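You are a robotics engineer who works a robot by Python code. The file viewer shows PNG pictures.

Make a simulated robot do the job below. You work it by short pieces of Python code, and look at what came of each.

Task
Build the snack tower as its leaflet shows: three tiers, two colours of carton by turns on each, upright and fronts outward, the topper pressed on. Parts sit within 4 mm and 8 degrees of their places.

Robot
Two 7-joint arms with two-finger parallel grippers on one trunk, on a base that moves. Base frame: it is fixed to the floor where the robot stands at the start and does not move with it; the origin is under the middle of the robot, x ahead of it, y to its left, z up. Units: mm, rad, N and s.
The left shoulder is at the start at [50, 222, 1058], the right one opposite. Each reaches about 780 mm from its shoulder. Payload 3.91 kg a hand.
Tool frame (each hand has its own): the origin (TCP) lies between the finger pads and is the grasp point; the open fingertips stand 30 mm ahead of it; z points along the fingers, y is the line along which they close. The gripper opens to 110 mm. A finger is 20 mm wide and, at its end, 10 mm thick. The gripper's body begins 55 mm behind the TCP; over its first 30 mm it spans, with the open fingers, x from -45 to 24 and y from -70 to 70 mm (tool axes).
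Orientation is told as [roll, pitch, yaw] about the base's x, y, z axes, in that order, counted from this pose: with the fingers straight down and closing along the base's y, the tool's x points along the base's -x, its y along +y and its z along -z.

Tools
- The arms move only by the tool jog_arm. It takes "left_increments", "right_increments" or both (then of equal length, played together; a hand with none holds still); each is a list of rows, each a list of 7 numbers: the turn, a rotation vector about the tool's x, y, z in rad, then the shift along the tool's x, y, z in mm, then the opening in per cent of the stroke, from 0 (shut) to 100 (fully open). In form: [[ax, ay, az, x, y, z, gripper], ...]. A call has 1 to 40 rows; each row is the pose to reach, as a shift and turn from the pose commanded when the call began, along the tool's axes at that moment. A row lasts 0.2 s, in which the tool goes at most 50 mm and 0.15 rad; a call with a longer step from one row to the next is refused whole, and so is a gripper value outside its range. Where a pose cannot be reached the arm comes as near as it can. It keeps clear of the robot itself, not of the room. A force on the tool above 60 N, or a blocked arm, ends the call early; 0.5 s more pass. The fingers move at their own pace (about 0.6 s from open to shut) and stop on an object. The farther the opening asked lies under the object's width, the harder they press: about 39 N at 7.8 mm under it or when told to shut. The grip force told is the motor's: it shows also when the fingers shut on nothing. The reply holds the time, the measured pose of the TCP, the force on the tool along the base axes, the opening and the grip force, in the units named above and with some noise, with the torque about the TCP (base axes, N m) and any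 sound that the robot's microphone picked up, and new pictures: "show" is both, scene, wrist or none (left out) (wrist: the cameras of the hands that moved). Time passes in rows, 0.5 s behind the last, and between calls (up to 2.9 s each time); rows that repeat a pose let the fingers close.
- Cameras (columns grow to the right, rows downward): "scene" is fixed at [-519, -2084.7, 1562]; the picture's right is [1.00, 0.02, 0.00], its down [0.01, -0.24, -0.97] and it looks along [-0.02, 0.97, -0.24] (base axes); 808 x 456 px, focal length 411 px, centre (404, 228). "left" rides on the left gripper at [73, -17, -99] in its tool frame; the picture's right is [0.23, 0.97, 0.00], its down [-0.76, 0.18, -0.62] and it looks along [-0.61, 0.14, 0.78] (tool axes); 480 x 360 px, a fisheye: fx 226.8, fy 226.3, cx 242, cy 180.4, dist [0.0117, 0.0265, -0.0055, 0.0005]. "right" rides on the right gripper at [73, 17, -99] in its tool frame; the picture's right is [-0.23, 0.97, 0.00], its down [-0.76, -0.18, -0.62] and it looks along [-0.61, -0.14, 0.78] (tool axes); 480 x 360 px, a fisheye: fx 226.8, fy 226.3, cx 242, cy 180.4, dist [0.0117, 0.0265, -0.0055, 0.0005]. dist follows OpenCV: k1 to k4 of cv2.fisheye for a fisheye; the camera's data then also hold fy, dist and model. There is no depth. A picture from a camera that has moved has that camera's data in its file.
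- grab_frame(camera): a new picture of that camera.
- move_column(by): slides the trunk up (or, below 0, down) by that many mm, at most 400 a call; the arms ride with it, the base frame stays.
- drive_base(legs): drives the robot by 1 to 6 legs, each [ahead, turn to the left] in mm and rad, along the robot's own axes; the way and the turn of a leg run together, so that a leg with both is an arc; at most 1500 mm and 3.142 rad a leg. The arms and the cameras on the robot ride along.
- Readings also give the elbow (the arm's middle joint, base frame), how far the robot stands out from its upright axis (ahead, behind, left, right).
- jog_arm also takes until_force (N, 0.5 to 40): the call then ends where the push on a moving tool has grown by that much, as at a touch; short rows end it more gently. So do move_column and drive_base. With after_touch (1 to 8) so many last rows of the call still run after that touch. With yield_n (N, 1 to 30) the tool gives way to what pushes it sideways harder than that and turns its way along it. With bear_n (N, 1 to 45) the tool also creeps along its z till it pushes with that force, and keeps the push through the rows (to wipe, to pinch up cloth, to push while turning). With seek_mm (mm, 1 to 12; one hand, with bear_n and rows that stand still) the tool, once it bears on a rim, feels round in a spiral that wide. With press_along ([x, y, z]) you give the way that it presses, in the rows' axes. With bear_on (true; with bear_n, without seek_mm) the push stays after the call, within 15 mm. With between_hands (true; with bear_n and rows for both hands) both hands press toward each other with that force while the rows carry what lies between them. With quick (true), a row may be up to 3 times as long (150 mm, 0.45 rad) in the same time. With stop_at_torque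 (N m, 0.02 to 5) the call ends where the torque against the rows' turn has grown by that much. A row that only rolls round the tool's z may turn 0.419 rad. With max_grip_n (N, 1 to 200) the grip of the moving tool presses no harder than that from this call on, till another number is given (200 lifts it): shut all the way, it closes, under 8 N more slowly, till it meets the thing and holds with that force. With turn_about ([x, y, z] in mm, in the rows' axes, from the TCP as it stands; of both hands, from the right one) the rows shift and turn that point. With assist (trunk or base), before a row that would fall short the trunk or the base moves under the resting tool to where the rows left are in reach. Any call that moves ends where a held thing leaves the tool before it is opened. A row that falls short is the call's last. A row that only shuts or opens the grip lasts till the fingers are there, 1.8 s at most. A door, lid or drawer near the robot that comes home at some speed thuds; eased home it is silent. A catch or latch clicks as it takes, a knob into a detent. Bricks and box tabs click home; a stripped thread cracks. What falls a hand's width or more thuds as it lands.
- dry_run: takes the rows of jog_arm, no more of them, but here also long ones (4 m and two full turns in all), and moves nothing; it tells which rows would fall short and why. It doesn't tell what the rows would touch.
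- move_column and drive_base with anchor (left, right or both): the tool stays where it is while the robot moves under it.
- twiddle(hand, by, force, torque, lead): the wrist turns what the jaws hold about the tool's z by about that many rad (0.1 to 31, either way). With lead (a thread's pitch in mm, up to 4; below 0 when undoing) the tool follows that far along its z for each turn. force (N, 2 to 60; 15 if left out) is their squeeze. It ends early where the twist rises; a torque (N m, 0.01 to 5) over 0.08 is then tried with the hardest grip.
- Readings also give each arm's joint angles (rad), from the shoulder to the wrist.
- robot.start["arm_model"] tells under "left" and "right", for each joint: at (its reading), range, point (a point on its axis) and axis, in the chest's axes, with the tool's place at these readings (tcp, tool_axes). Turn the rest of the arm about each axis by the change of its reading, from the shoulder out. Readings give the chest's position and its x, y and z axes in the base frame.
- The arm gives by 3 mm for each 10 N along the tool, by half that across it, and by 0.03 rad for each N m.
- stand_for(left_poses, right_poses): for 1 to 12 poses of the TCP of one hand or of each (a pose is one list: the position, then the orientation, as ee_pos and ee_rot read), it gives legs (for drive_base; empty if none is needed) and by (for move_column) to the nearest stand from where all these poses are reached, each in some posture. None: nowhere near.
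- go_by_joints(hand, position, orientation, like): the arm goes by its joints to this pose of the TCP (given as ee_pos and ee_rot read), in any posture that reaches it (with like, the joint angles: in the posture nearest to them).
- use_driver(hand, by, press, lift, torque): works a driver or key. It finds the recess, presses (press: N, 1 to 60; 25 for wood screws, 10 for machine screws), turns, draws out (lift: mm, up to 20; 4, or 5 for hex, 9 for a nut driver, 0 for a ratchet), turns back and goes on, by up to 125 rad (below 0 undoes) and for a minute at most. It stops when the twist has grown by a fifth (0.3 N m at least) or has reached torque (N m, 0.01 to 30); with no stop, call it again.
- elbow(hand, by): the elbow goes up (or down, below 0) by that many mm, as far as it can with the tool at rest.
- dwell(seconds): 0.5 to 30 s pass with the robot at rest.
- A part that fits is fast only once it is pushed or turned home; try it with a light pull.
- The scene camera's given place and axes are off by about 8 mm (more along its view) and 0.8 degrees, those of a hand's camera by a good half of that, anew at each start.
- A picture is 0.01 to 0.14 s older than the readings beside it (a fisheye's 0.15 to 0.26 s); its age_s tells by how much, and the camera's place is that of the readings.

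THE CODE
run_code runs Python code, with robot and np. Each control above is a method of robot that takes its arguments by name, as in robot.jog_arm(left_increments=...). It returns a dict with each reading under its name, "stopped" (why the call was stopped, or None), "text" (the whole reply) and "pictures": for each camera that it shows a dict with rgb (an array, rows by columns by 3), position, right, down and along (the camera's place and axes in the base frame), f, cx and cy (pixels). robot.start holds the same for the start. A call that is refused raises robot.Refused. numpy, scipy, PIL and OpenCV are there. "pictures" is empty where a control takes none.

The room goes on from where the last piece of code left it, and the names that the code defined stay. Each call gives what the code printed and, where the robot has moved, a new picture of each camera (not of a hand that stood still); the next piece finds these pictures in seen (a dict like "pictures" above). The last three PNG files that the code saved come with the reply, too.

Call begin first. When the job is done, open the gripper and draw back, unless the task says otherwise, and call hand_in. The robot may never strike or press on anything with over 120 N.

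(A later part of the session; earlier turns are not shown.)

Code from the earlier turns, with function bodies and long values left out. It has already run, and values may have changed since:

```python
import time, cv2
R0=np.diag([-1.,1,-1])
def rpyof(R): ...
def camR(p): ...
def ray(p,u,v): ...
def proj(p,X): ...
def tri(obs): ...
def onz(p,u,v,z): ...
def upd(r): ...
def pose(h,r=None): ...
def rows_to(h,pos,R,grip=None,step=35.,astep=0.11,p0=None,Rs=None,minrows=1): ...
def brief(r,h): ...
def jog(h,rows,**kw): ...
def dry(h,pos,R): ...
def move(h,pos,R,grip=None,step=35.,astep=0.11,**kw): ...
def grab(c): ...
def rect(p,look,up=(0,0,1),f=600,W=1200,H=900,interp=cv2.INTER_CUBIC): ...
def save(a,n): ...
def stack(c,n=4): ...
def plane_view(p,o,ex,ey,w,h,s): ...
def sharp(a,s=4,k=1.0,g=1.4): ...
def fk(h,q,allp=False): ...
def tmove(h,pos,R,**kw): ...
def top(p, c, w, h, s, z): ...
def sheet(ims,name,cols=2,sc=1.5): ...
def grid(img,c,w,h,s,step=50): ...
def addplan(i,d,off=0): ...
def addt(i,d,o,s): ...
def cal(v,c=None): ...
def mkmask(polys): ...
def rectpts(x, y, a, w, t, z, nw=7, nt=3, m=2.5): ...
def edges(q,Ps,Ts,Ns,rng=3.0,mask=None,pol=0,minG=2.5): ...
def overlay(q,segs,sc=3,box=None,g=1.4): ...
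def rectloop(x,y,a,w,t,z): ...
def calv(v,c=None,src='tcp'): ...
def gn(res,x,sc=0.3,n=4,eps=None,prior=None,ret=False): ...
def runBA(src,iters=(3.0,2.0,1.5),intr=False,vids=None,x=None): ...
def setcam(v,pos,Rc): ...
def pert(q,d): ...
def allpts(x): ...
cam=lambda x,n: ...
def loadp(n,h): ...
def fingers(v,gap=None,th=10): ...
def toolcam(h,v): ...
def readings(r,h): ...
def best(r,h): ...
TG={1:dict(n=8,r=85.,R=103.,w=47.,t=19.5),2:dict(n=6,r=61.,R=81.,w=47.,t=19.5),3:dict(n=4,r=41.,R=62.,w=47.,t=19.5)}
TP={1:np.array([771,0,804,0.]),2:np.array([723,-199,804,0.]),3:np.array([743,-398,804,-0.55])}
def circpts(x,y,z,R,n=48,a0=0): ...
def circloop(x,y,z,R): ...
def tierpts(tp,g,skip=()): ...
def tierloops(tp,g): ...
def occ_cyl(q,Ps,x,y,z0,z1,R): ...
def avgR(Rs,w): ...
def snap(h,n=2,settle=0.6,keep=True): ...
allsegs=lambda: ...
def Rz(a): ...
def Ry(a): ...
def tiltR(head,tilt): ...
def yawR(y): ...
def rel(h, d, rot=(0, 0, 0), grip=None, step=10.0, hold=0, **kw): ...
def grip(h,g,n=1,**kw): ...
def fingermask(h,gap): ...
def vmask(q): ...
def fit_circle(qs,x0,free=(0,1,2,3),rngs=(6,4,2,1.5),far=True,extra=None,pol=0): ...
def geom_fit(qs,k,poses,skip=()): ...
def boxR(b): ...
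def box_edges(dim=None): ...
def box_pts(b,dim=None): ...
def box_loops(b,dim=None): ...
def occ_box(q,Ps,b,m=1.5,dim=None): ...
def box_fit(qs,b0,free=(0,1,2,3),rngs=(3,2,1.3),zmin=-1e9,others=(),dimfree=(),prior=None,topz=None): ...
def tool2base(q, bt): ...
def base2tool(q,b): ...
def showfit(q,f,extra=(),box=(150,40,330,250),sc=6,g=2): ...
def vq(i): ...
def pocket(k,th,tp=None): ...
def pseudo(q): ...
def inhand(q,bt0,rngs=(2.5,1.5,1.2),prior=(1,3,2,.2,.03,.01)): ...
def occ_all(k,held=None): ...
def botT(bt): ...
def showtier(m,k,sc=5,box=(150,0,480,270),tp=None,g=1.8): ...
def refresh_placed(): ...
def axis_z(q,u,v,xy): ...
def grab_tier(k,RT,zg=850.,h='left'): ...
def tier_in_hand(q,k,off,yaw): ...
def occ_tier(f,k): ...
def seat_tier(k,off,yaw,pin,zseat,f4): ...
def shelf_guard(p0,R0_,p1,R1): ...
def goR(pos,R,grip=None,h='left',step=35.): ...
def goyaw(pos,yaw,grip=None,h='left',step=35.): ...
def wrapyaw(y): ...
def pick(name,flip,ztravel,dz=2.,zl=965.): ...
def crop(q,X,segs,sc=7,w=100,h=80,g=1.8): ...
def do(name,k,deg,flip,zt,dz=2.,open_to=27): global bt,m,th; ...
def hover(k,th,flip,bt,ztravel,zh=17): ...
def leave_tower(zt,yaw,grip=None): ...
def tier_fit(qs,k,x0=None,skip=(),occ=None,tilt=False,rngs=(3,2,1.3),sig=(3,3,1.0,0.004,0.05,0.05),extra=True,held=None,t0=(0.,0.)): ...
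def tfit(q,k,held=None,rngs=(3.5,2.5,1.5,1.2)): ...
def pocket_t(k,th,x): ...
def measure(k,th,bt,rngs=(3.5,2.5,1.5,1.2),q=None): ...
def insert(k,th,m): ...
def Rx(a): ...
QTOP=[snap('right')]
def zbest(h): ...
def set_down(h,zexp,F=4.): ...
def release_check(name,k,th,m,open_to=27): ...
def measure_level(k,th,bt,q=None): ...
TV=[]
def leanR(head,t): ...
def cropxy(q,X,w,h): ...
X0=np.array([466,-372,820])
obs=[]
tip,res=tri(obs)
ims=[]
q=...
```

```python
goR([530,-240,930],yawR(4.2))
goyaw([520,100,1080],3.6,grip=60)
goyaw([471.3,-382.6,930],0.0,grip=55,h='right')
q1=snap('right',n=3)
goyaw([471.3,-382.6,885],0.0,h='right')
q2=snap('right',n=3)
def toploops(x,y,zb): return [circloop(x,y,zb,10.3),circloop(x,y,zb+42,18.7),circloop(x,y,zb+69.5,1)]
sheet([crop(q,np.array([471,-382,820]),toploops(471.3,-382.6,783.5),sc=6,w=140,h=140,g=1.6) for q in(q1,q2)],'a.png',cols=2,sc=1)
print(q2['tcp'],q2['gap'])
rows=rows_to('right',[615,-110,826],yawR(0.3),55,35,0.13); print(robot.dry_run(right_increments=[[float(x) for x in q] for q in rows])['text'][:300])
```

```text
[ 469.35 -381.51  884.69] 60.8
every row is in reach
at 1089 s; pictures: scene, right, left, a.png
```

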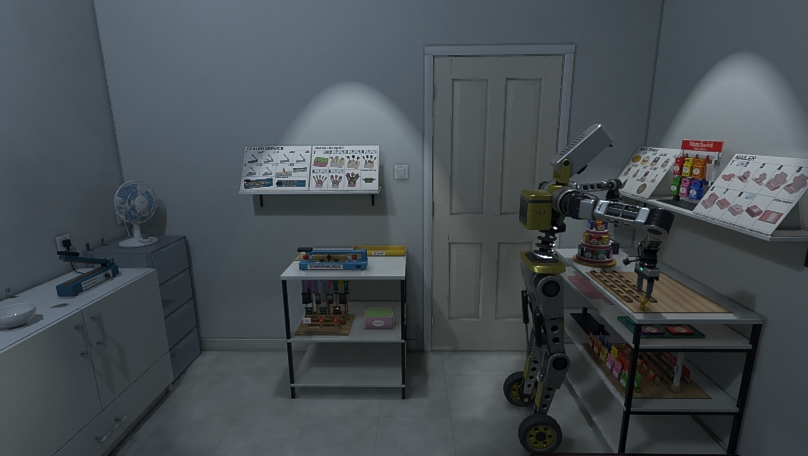

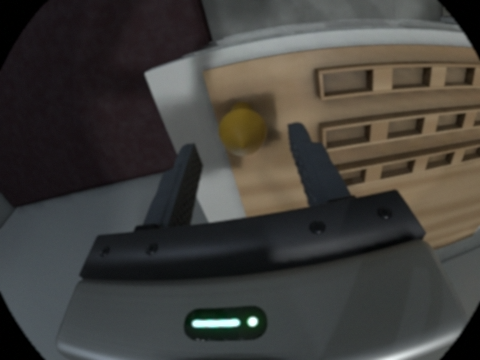

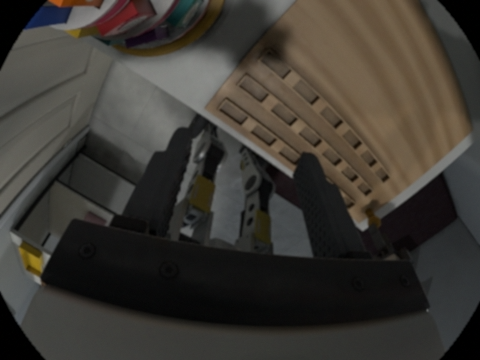

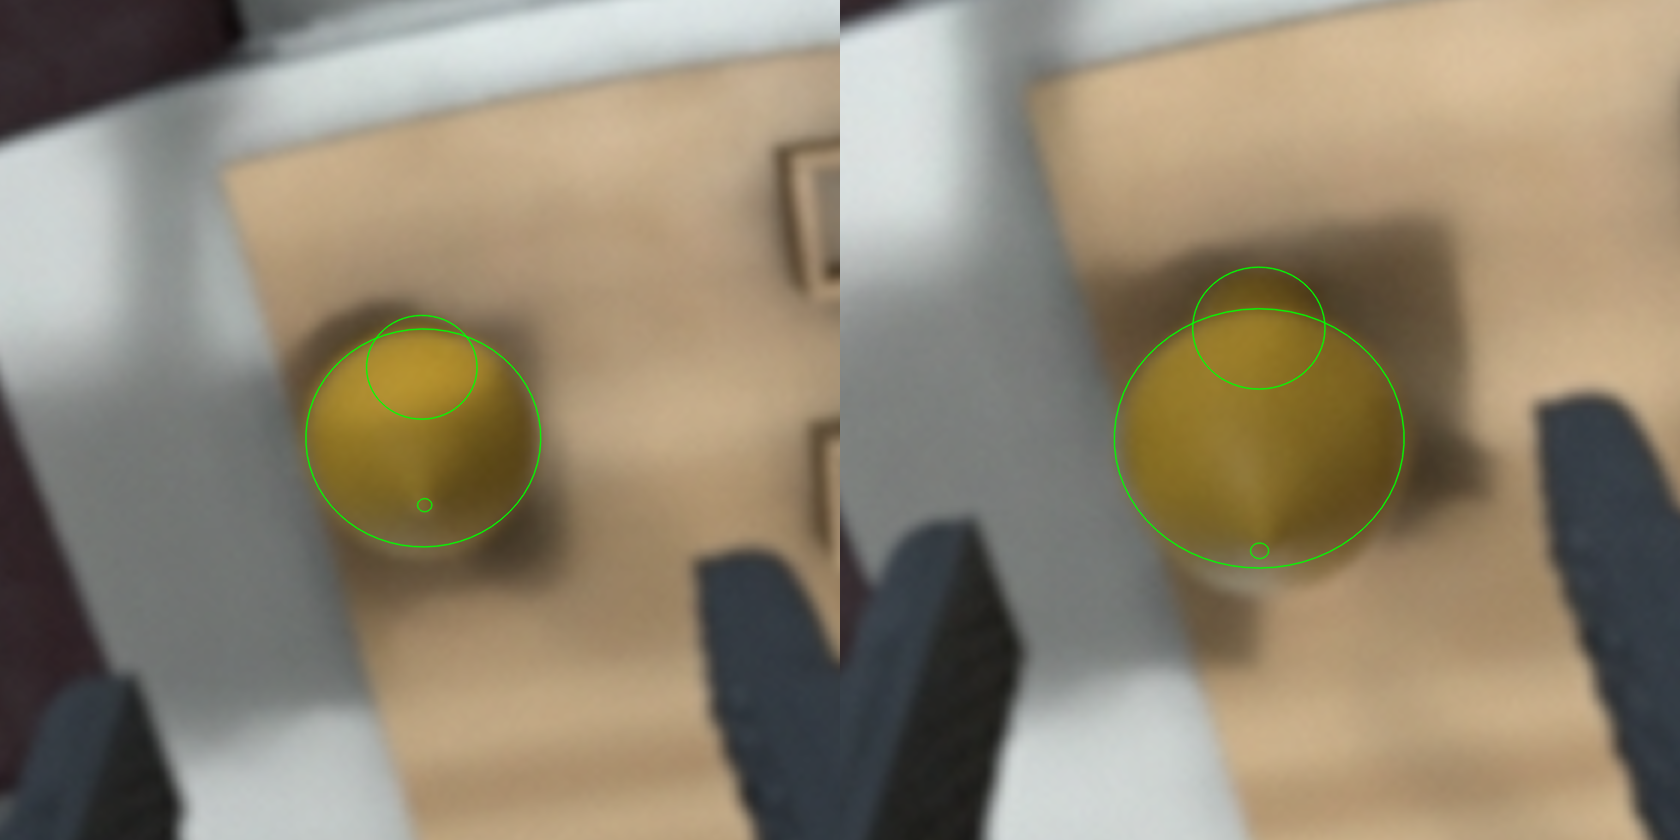

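```python
TC=np.array([471.3,-382.4])
d=np.r_[TC-q2['tcp'][:2],0]; rel('right',d,step=3)
r=rel('right',[0,0,828-q2['tcp'][2]],step=5,until_force=8); print(r['stopped'])
q3=snap('right',n=3); print(q3['tcp'],q3['R'][:,2],q3['F'])
f=fit_circle([q3],[471.3,-382.6,825.5,18.7],free=(0,1),rngs=(3,2,1.5),far=False,extra=lambda q,P:np.sum((q['position'][:2]-TC)*(P[:,:2]-TC),1)>-300); print(f)
save(crop(q3,np.array([471,-382,820]),toploops(471.3,-382.6,783.5),sc=5,w=220,h=180,g=1.8),'a.png')
```

```text
None
[ 471.43 -383.72  825.54] [-0. -0. -1.] [-0.47, 0.01, 0.15]
(array([ 471.24, -382.52,  825.5 ,   18.7 ]), 60, np.float64(0.23153259279137592))
at 1093 s; pictures: scene, right, a.png
```

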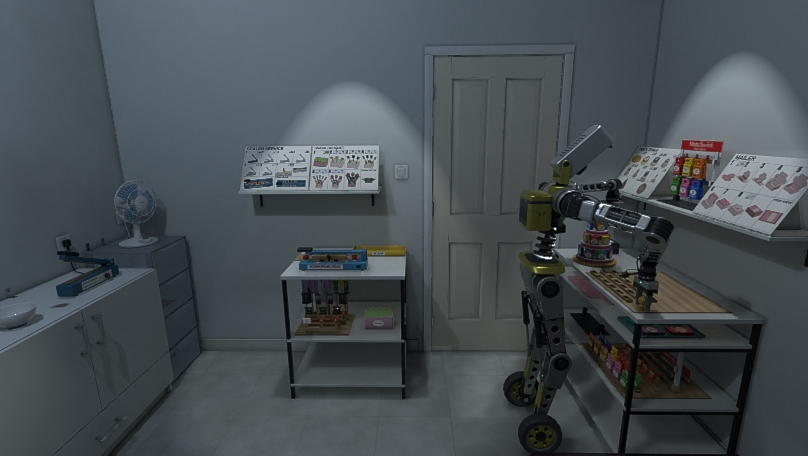

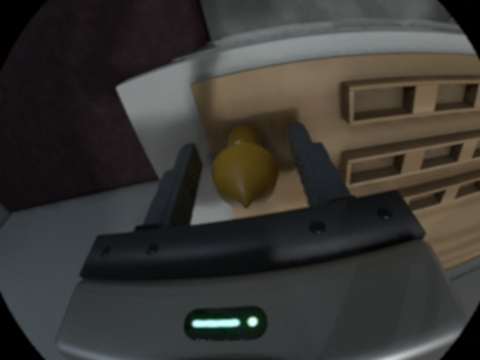

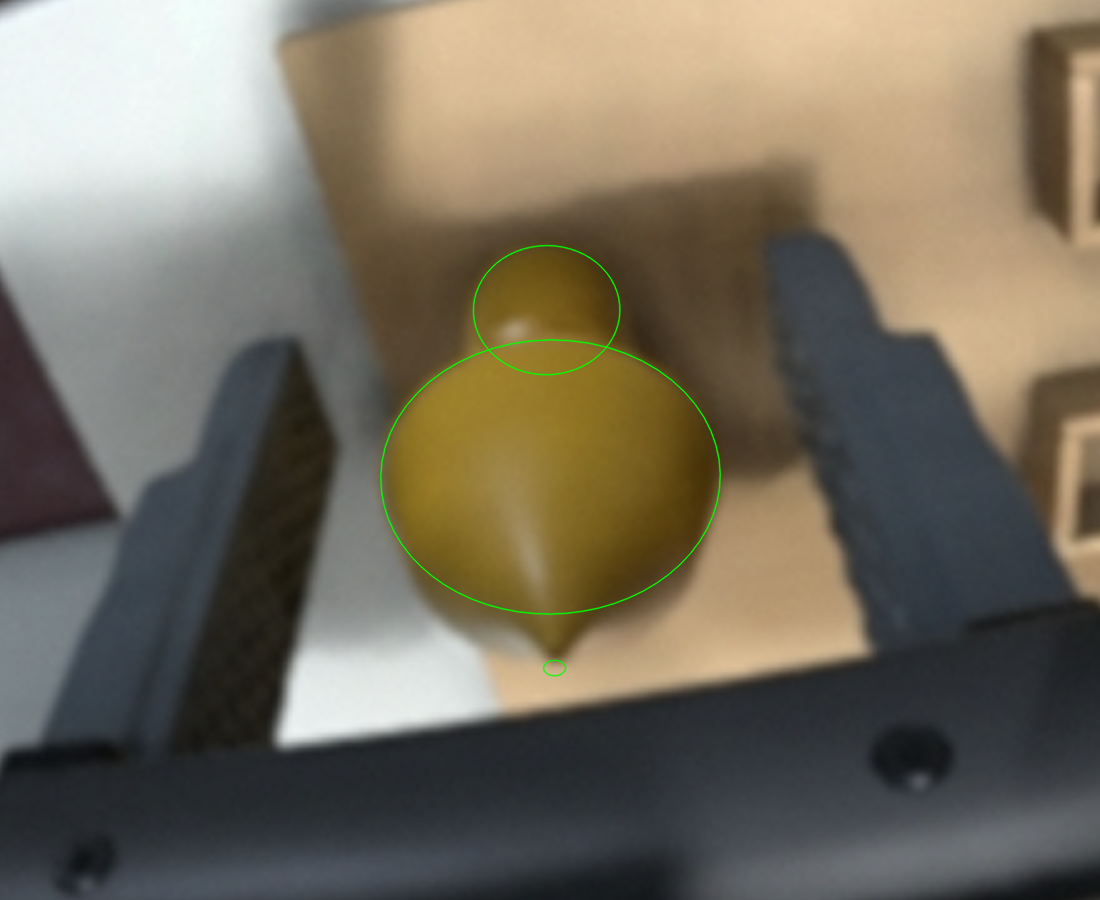

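```python
rel('right',[-0.2,1.1,1.0],step=1)
r=jog('right',[[0,0,0,0,0,0,g] for g in (48,43,40,37,34,31)],max_grip_n=20)
r=grip('right',0,n=2,max_grip_n=20); print(r['right_finger_gap'],r.get('right_grip_force'),r['right_contact_force'])
q4=snap('right',n=3); print(q4['tcp'],q4['F'])
r=rel('right',[0,0,20],step=4,hold=1)
q5=snap('right',n=3); print(q5['tcp'],q5['F'],q5['gap'])
DZR=q4['tcp'][2]-783.5
sheet([crop(q,q['tcp'],toploops(q['tcp'][0],q['tcp'][1],q['tcp'][2]-DZR),sc=5,w=170,h=170,g=1.8) for q in (q4,q5)],'a.png',sc=1)
```

```text
36.3 None [0.4, 0.4, -0.3]
[ 471.69 -383.22  826.97] [0.14, -0.11, 0.04]
[ 470.56 -382.54  846.19] [0.35, 0.03, -0.36] 36.3
at 1099 s; pictures: scene, right, a.png
```

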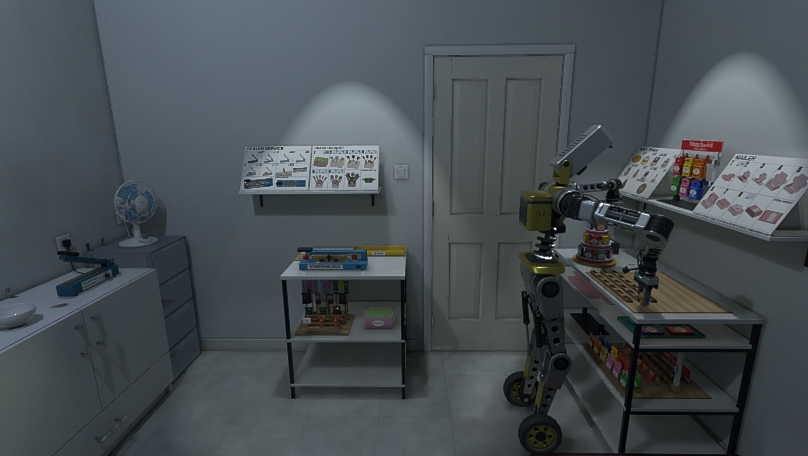

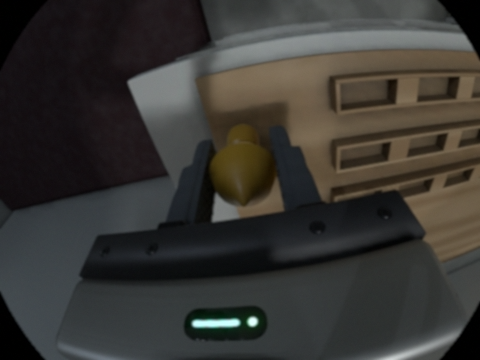

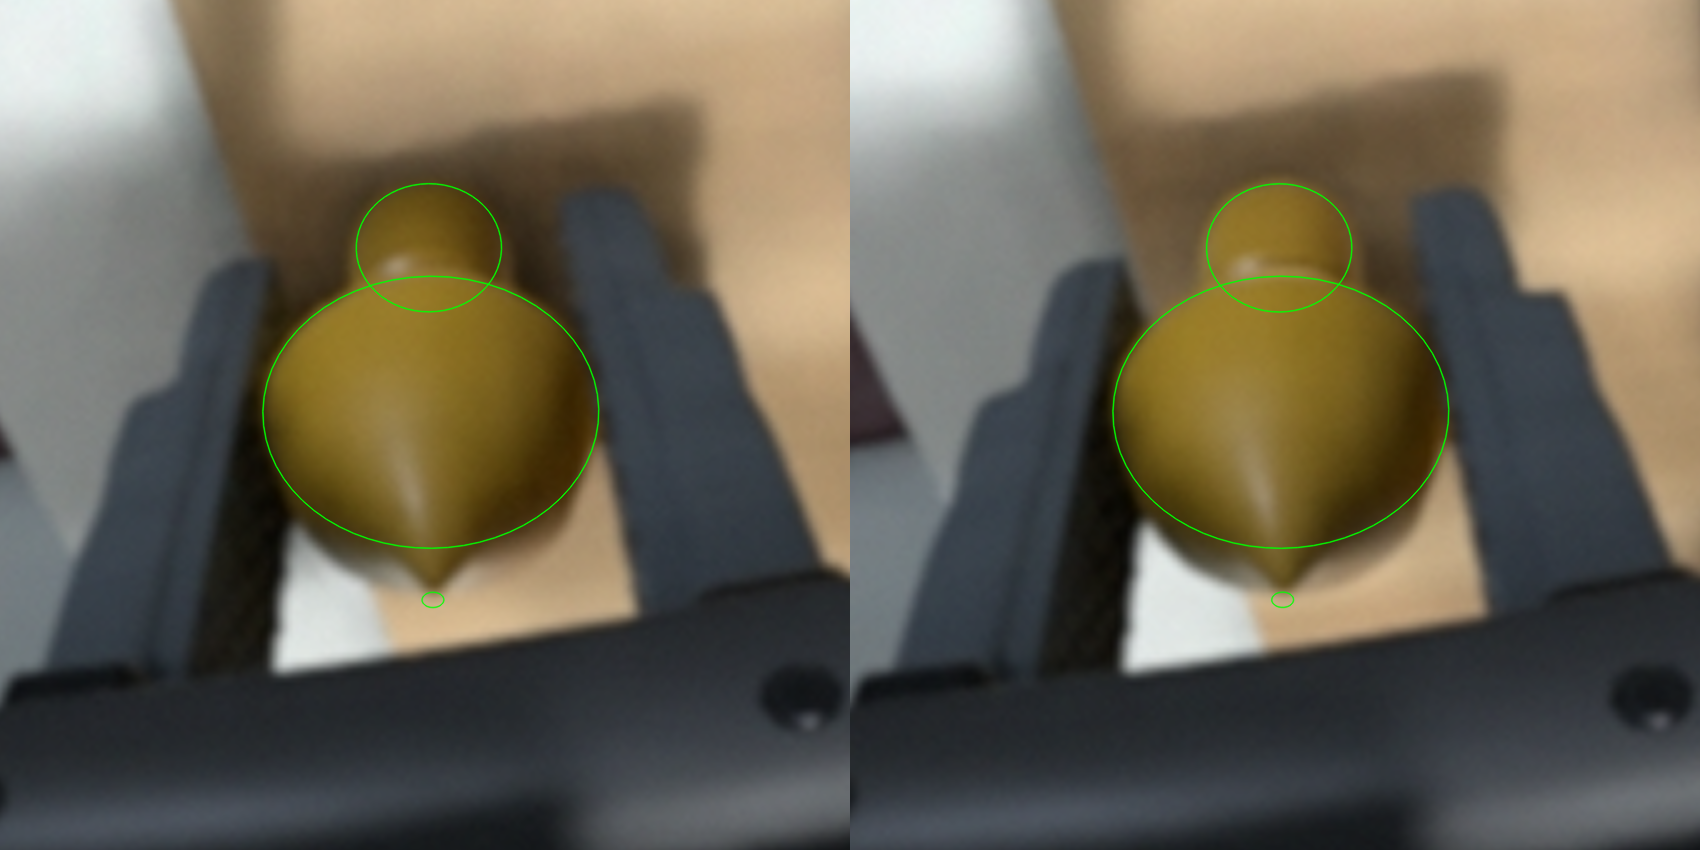

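```python
goyaw([471,-382.6,900],0.0,h='right',step=15)
goyaw([615,-120,900],0.2,h='right',step=20)
goyaw([615,-120,842],0.2,h='right',step=12)
q6=snap('right',n=3); print(q6['tcp'],q6['R'][:,2],q6['gap'],zbest('right'))
def toploopsT(q,dz): 
    o=q['tcp']; R=q['R']; a=np.linspace(0,2*np.pi,50)
    return [o+(np.c_[r*np.cos(a),r*np.sin(a),0*a+z])@R.T for r,z in((10.3,dz),(18.7,dz-42),(1,dz-69.5))]
save(crop(q6,q6['tcp'],toploopsT(q6,DZR),sc=5,w=220,h=200,g=1.8),'a.png')
```

```text
[ 617.11 -119.01  843.18] [ 0.   -0.01 -1.  ] 36.3 843.1789144150721
at 1106 s; pictures: scene, right, a.png
```

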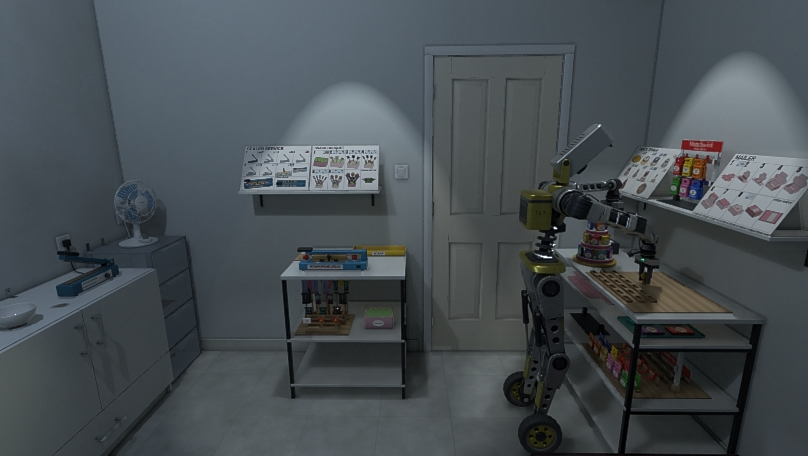

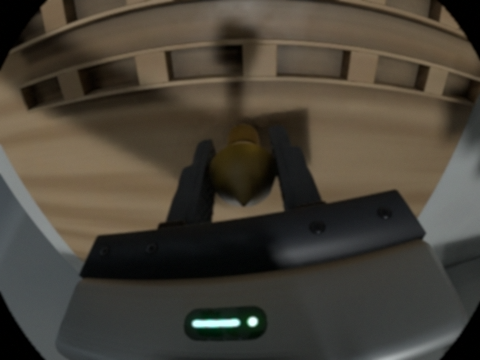

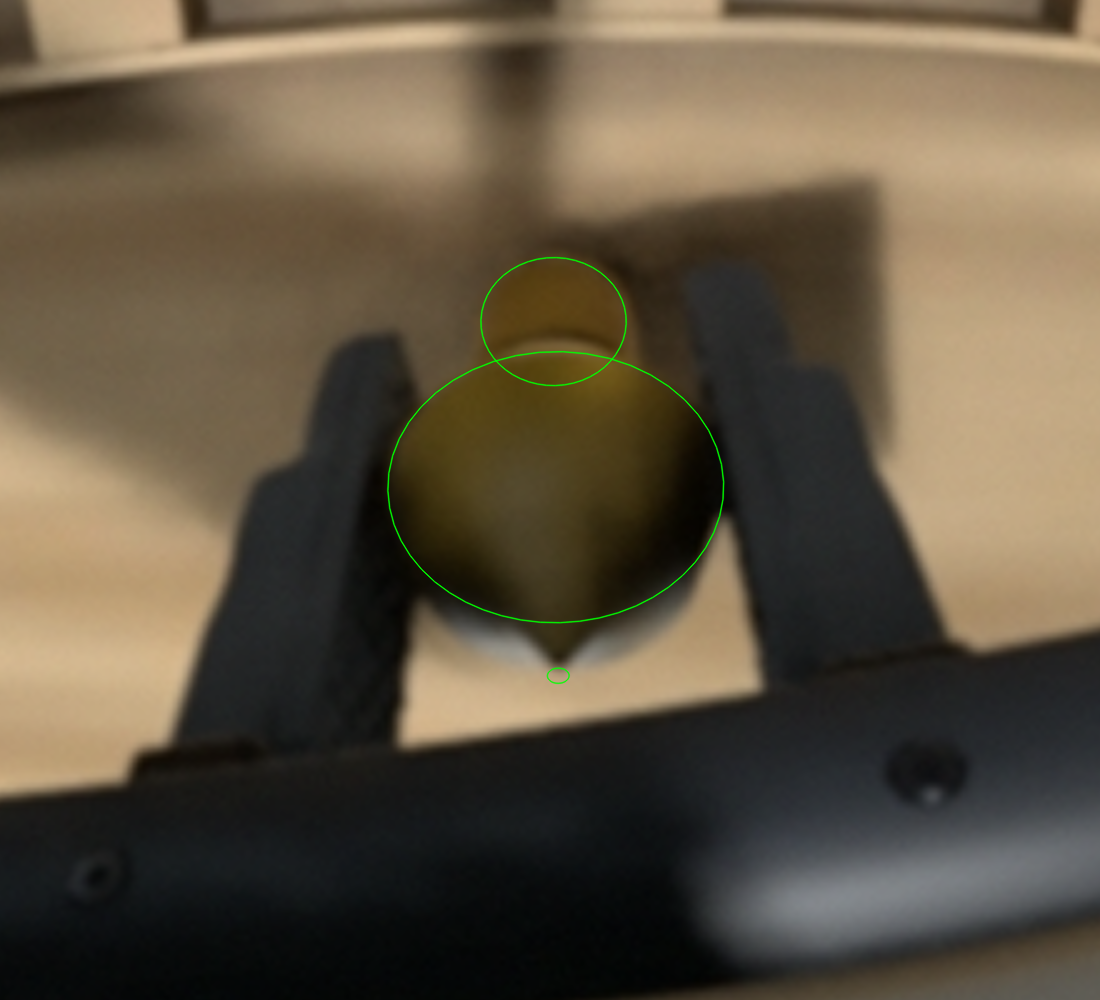

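```python
r=set_down('right',783.5+DZR,F=3.5); print(r['right_contact_force'],r['stopped'])
q7=snap('right',n=2); print(q7['tcp'],q7['F'])
if q7['F'][2]>3: 
    rel('right',[0,0,(q7['F'][2]-1.5)*0.3],step=1); q7=snap('right',n=2); print(q7['tcp'],q7['F'])
assert q7['tcp'][2]<783.5+DZR+1.5
r=jog('right',[[0,0,0,0,0,0,g] for g in (31,34,37,41,46,52,56)])
q8=snap('right',n=3); print(q8['gap'],q8['F'])
r=rel('right',[0,0,70],step=8,until_force=6); print(r['stopped'])
q9=snap('right',n=3)
TC=q7['tcp'][:2].copy()
sheet([crop(q,np.r_[TC,825],toploops(*TC,783.5),sc=5,w=170,h=170,g=1.8) for q in (q8,q9)],'a.png',sc=1)
```

```text
down to 827.7 expected 827.0 True
[0.2, 0.6, 0.8] stopped in row 11 (right hand): the force on the tool changed by as much as was asked; the commanded pose now lies on the row's line, as far along as the tool got
[ 616.19 -119.48  829.38] [0.03, 0.06, 0.16]
Traceback (most recent call last):
  File "code105", line 5, in <module>
    assert q7['tcp'][2]<783.5+DZR+1.5
           ^^^^^^^^^^^^^^^^^^^^^^^^^^
AssertionError
at 1109 s; pictures: scene, right
```

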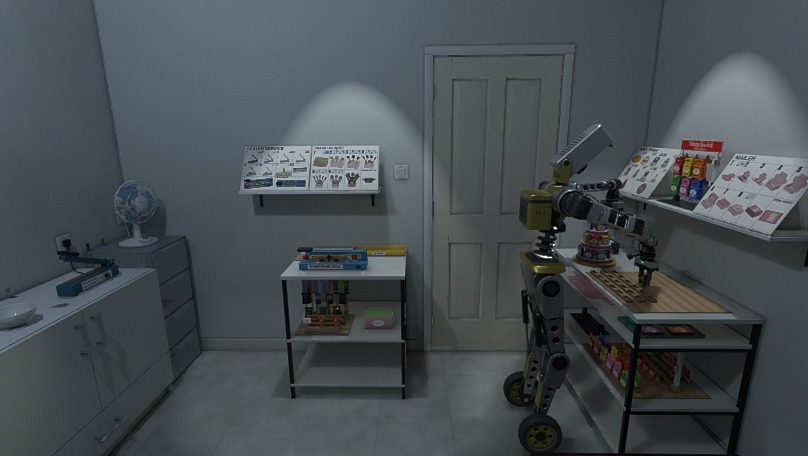

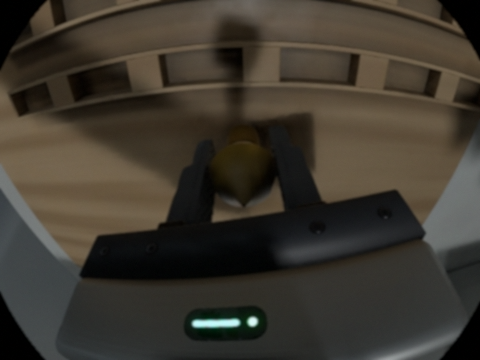

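```python
for i in range(6):
    r=rel('right',[0,0,-0.7],step=1,hold=2); F=r.get('right_mean force'); print(round(zbest('right'),1),F)
    if F[2]>1.0: break
q7=snap('right',n=2); print(q7['tcp'],q7['F'])
assert q7['F'][2]>0.7
r=jog('right',[[0,0,0,0,0,0,g] for g in (31,34,37,41,46,52,56)])
q8=snap('right',n=3); print(q8['gap'],q8['F'])
r=rel('right',[0,0,70],step=8,until_force=6); print(r['stopped'])
q9=snap('right',n=3)
TC=q7['tcp'][:2].copy()
sheet([crop(q,np.r_[TC,825],toploops(*TC,783.5),sc=5,w=170,h=170,g=1.8) for q in (q8,q9)],'a.png',sc=1)
```

```text
828.7 [-0.03, -0.13, -0.36]
828.7 [0.38, -0.12, -0.25]
827.6 [-0.37, 0.35, 0.24]
827.5 [0.16, 0.25, 2.0]
[ 617.1  -120.62  827.16] [0.35, -0.02, 2.56]
61.2 [0.08, 0.0, -0.26]
None
at 1120 s; pictures: scene, right, a.png
```

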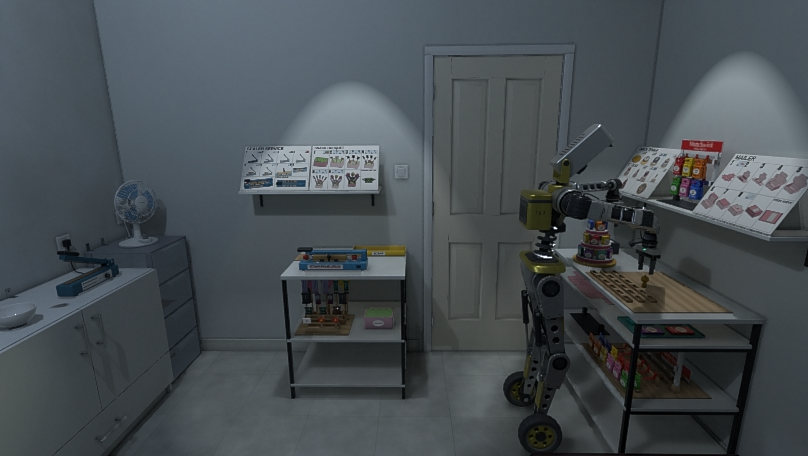

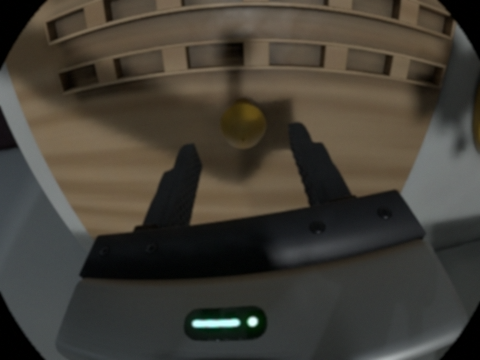

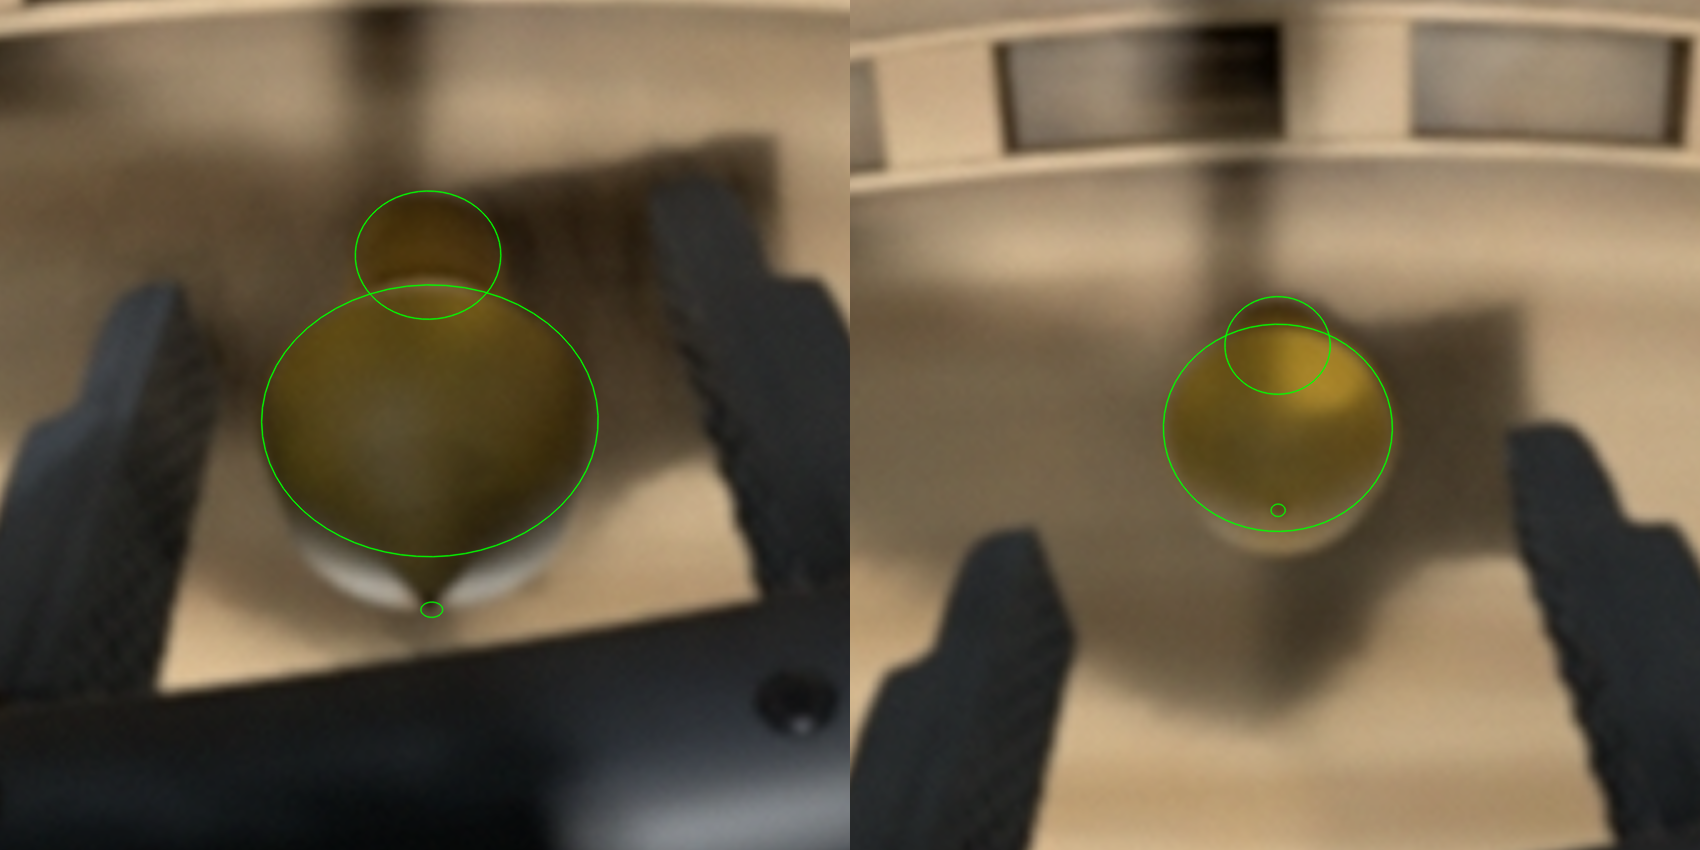

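```python
goyaw([560,-200,980],0.1,h='right')
goyaw([420,-500,1080],-0.3,grip=100,h='right')
PV=[]
AX=np.array([548.5,306.3])
goyaw([520,130,1100],np.pi/2,grip=100)
goR([548,185,1070],leanR(np.pi/2,0.5))
q=snap('left',n=4); PV.append(q); print(q['position'])
save(overlay(q,[],sc=3,g=1.6),'a.png')
print(TG[3],TP[3])
```

```text
[ 567.91   81.98 1111.1 ]
{'n': 4, 'r': np.float64(39.80964343277286), 'w': 46.5, 't': 19.6, 'R': 60.4} [548.8  306.6  979.8   -0.01]
at 1129 s; pictures: scene, right, left, a.png
```

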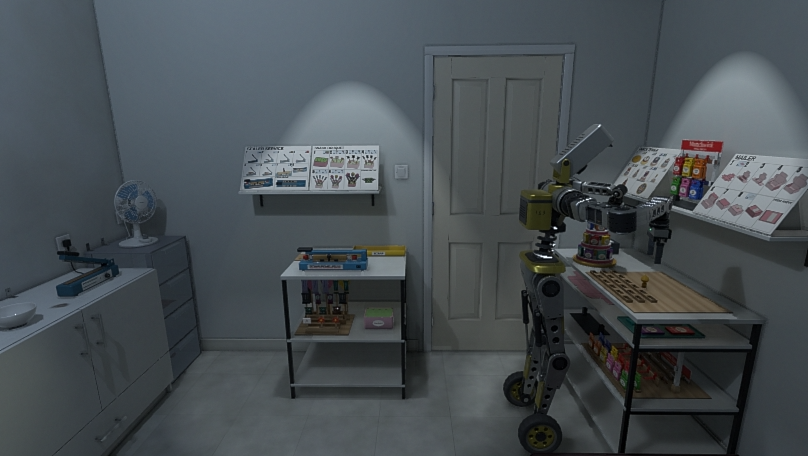

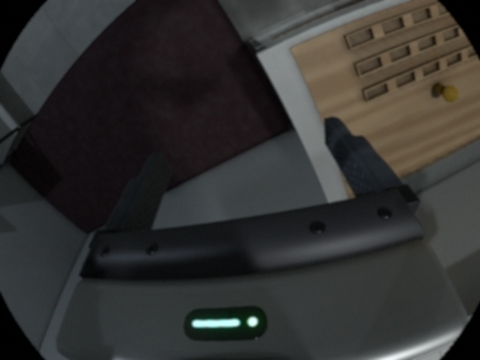

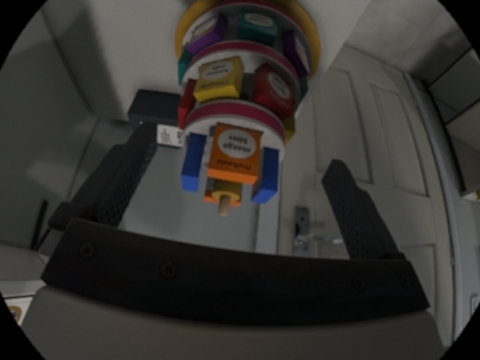

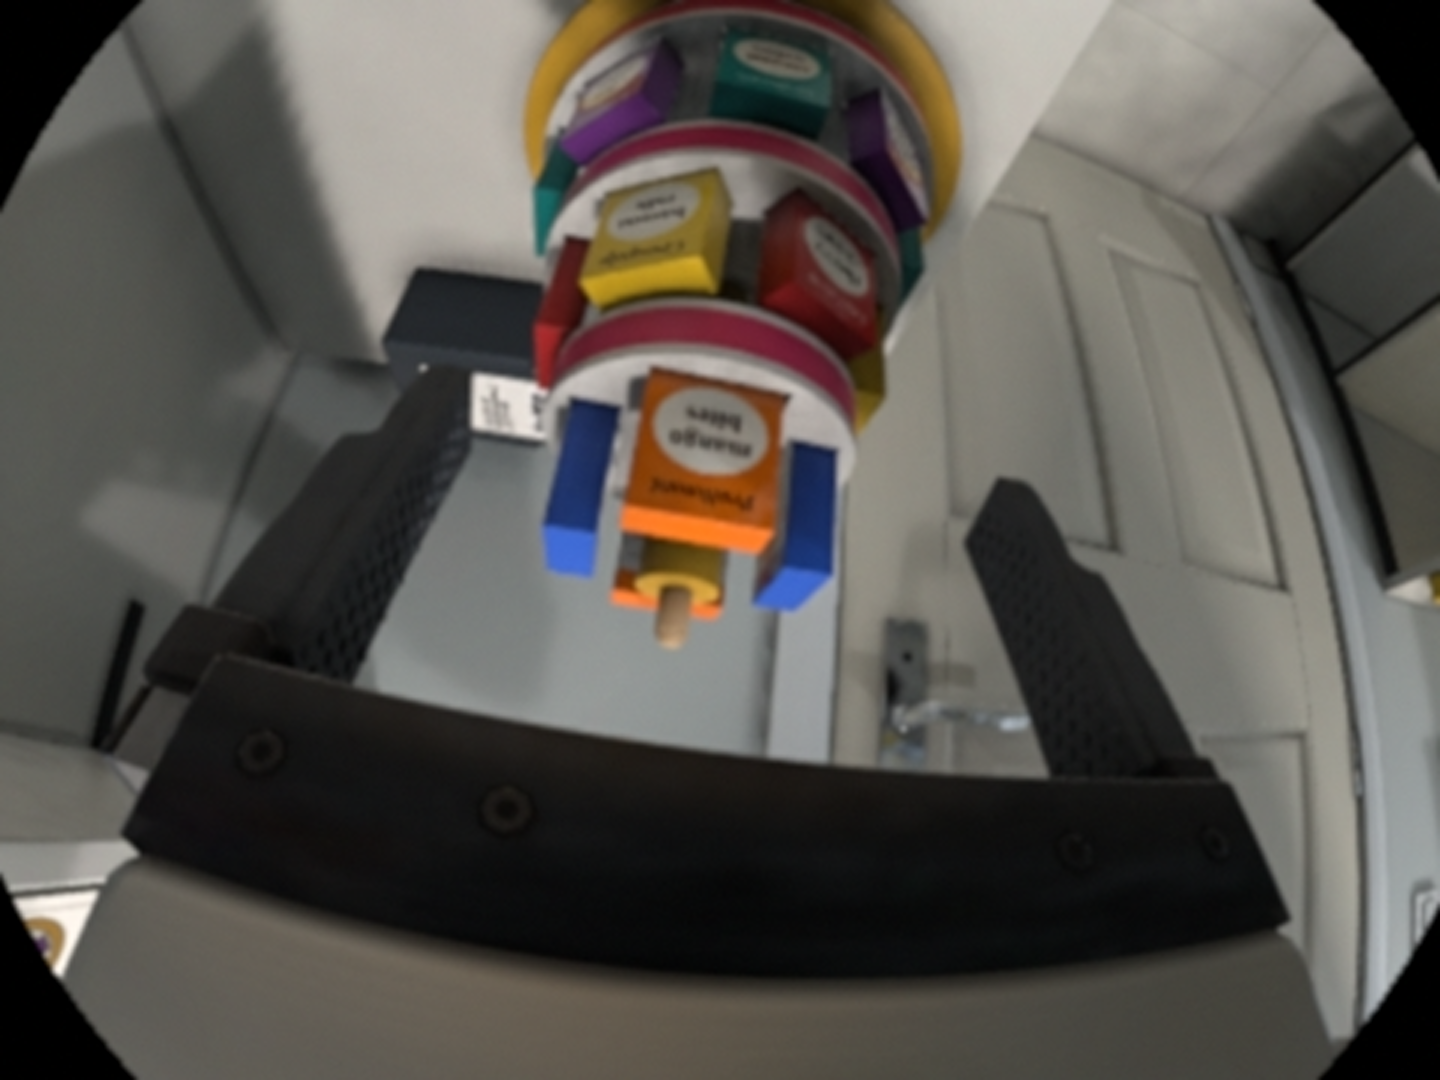

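```python
goR([548,200,1120],leanR(np.pi/2,0.2))
goR([470,250,1120],leanR(0.8,0.2))
goR([455,285,1090],leanR(0.25,0.35))
q=snap('left',n=4); PV.append(q); print(q['position'])
goR([500,280,1125],yawR(0.8))
goyaw([548.5,306.3,1125],np.pi/2,grip=60)
q=snap('left',n=4); PV.append(q); print(q['position'])
goyaw([548.5,306.3,1125],np.pi)
q=snap('left',n=4); PV.append(q); print(q['position'])
def pinloops(x,y): return [circloop(x,y,1033.5,15),circloop(x,y,1054,6),circloop(x,y,1033.5,6)]
sheet([crop(q,np.r_[AX,1040],pinloops(*AX),sc=9,w=90,h=90,g=1.8) for q in PV],'a.png',sc=1)
save(overlay(PV[1],[],sc=3,g=1.6),'b.png')
```

```text
[ 368.81  241.39 1148.14]
[ 567.13  232.77 1210.68]
[ 618.45  328.11 1209.92]
at 1141 s; pictures: scene, left, a.png, b.png
```

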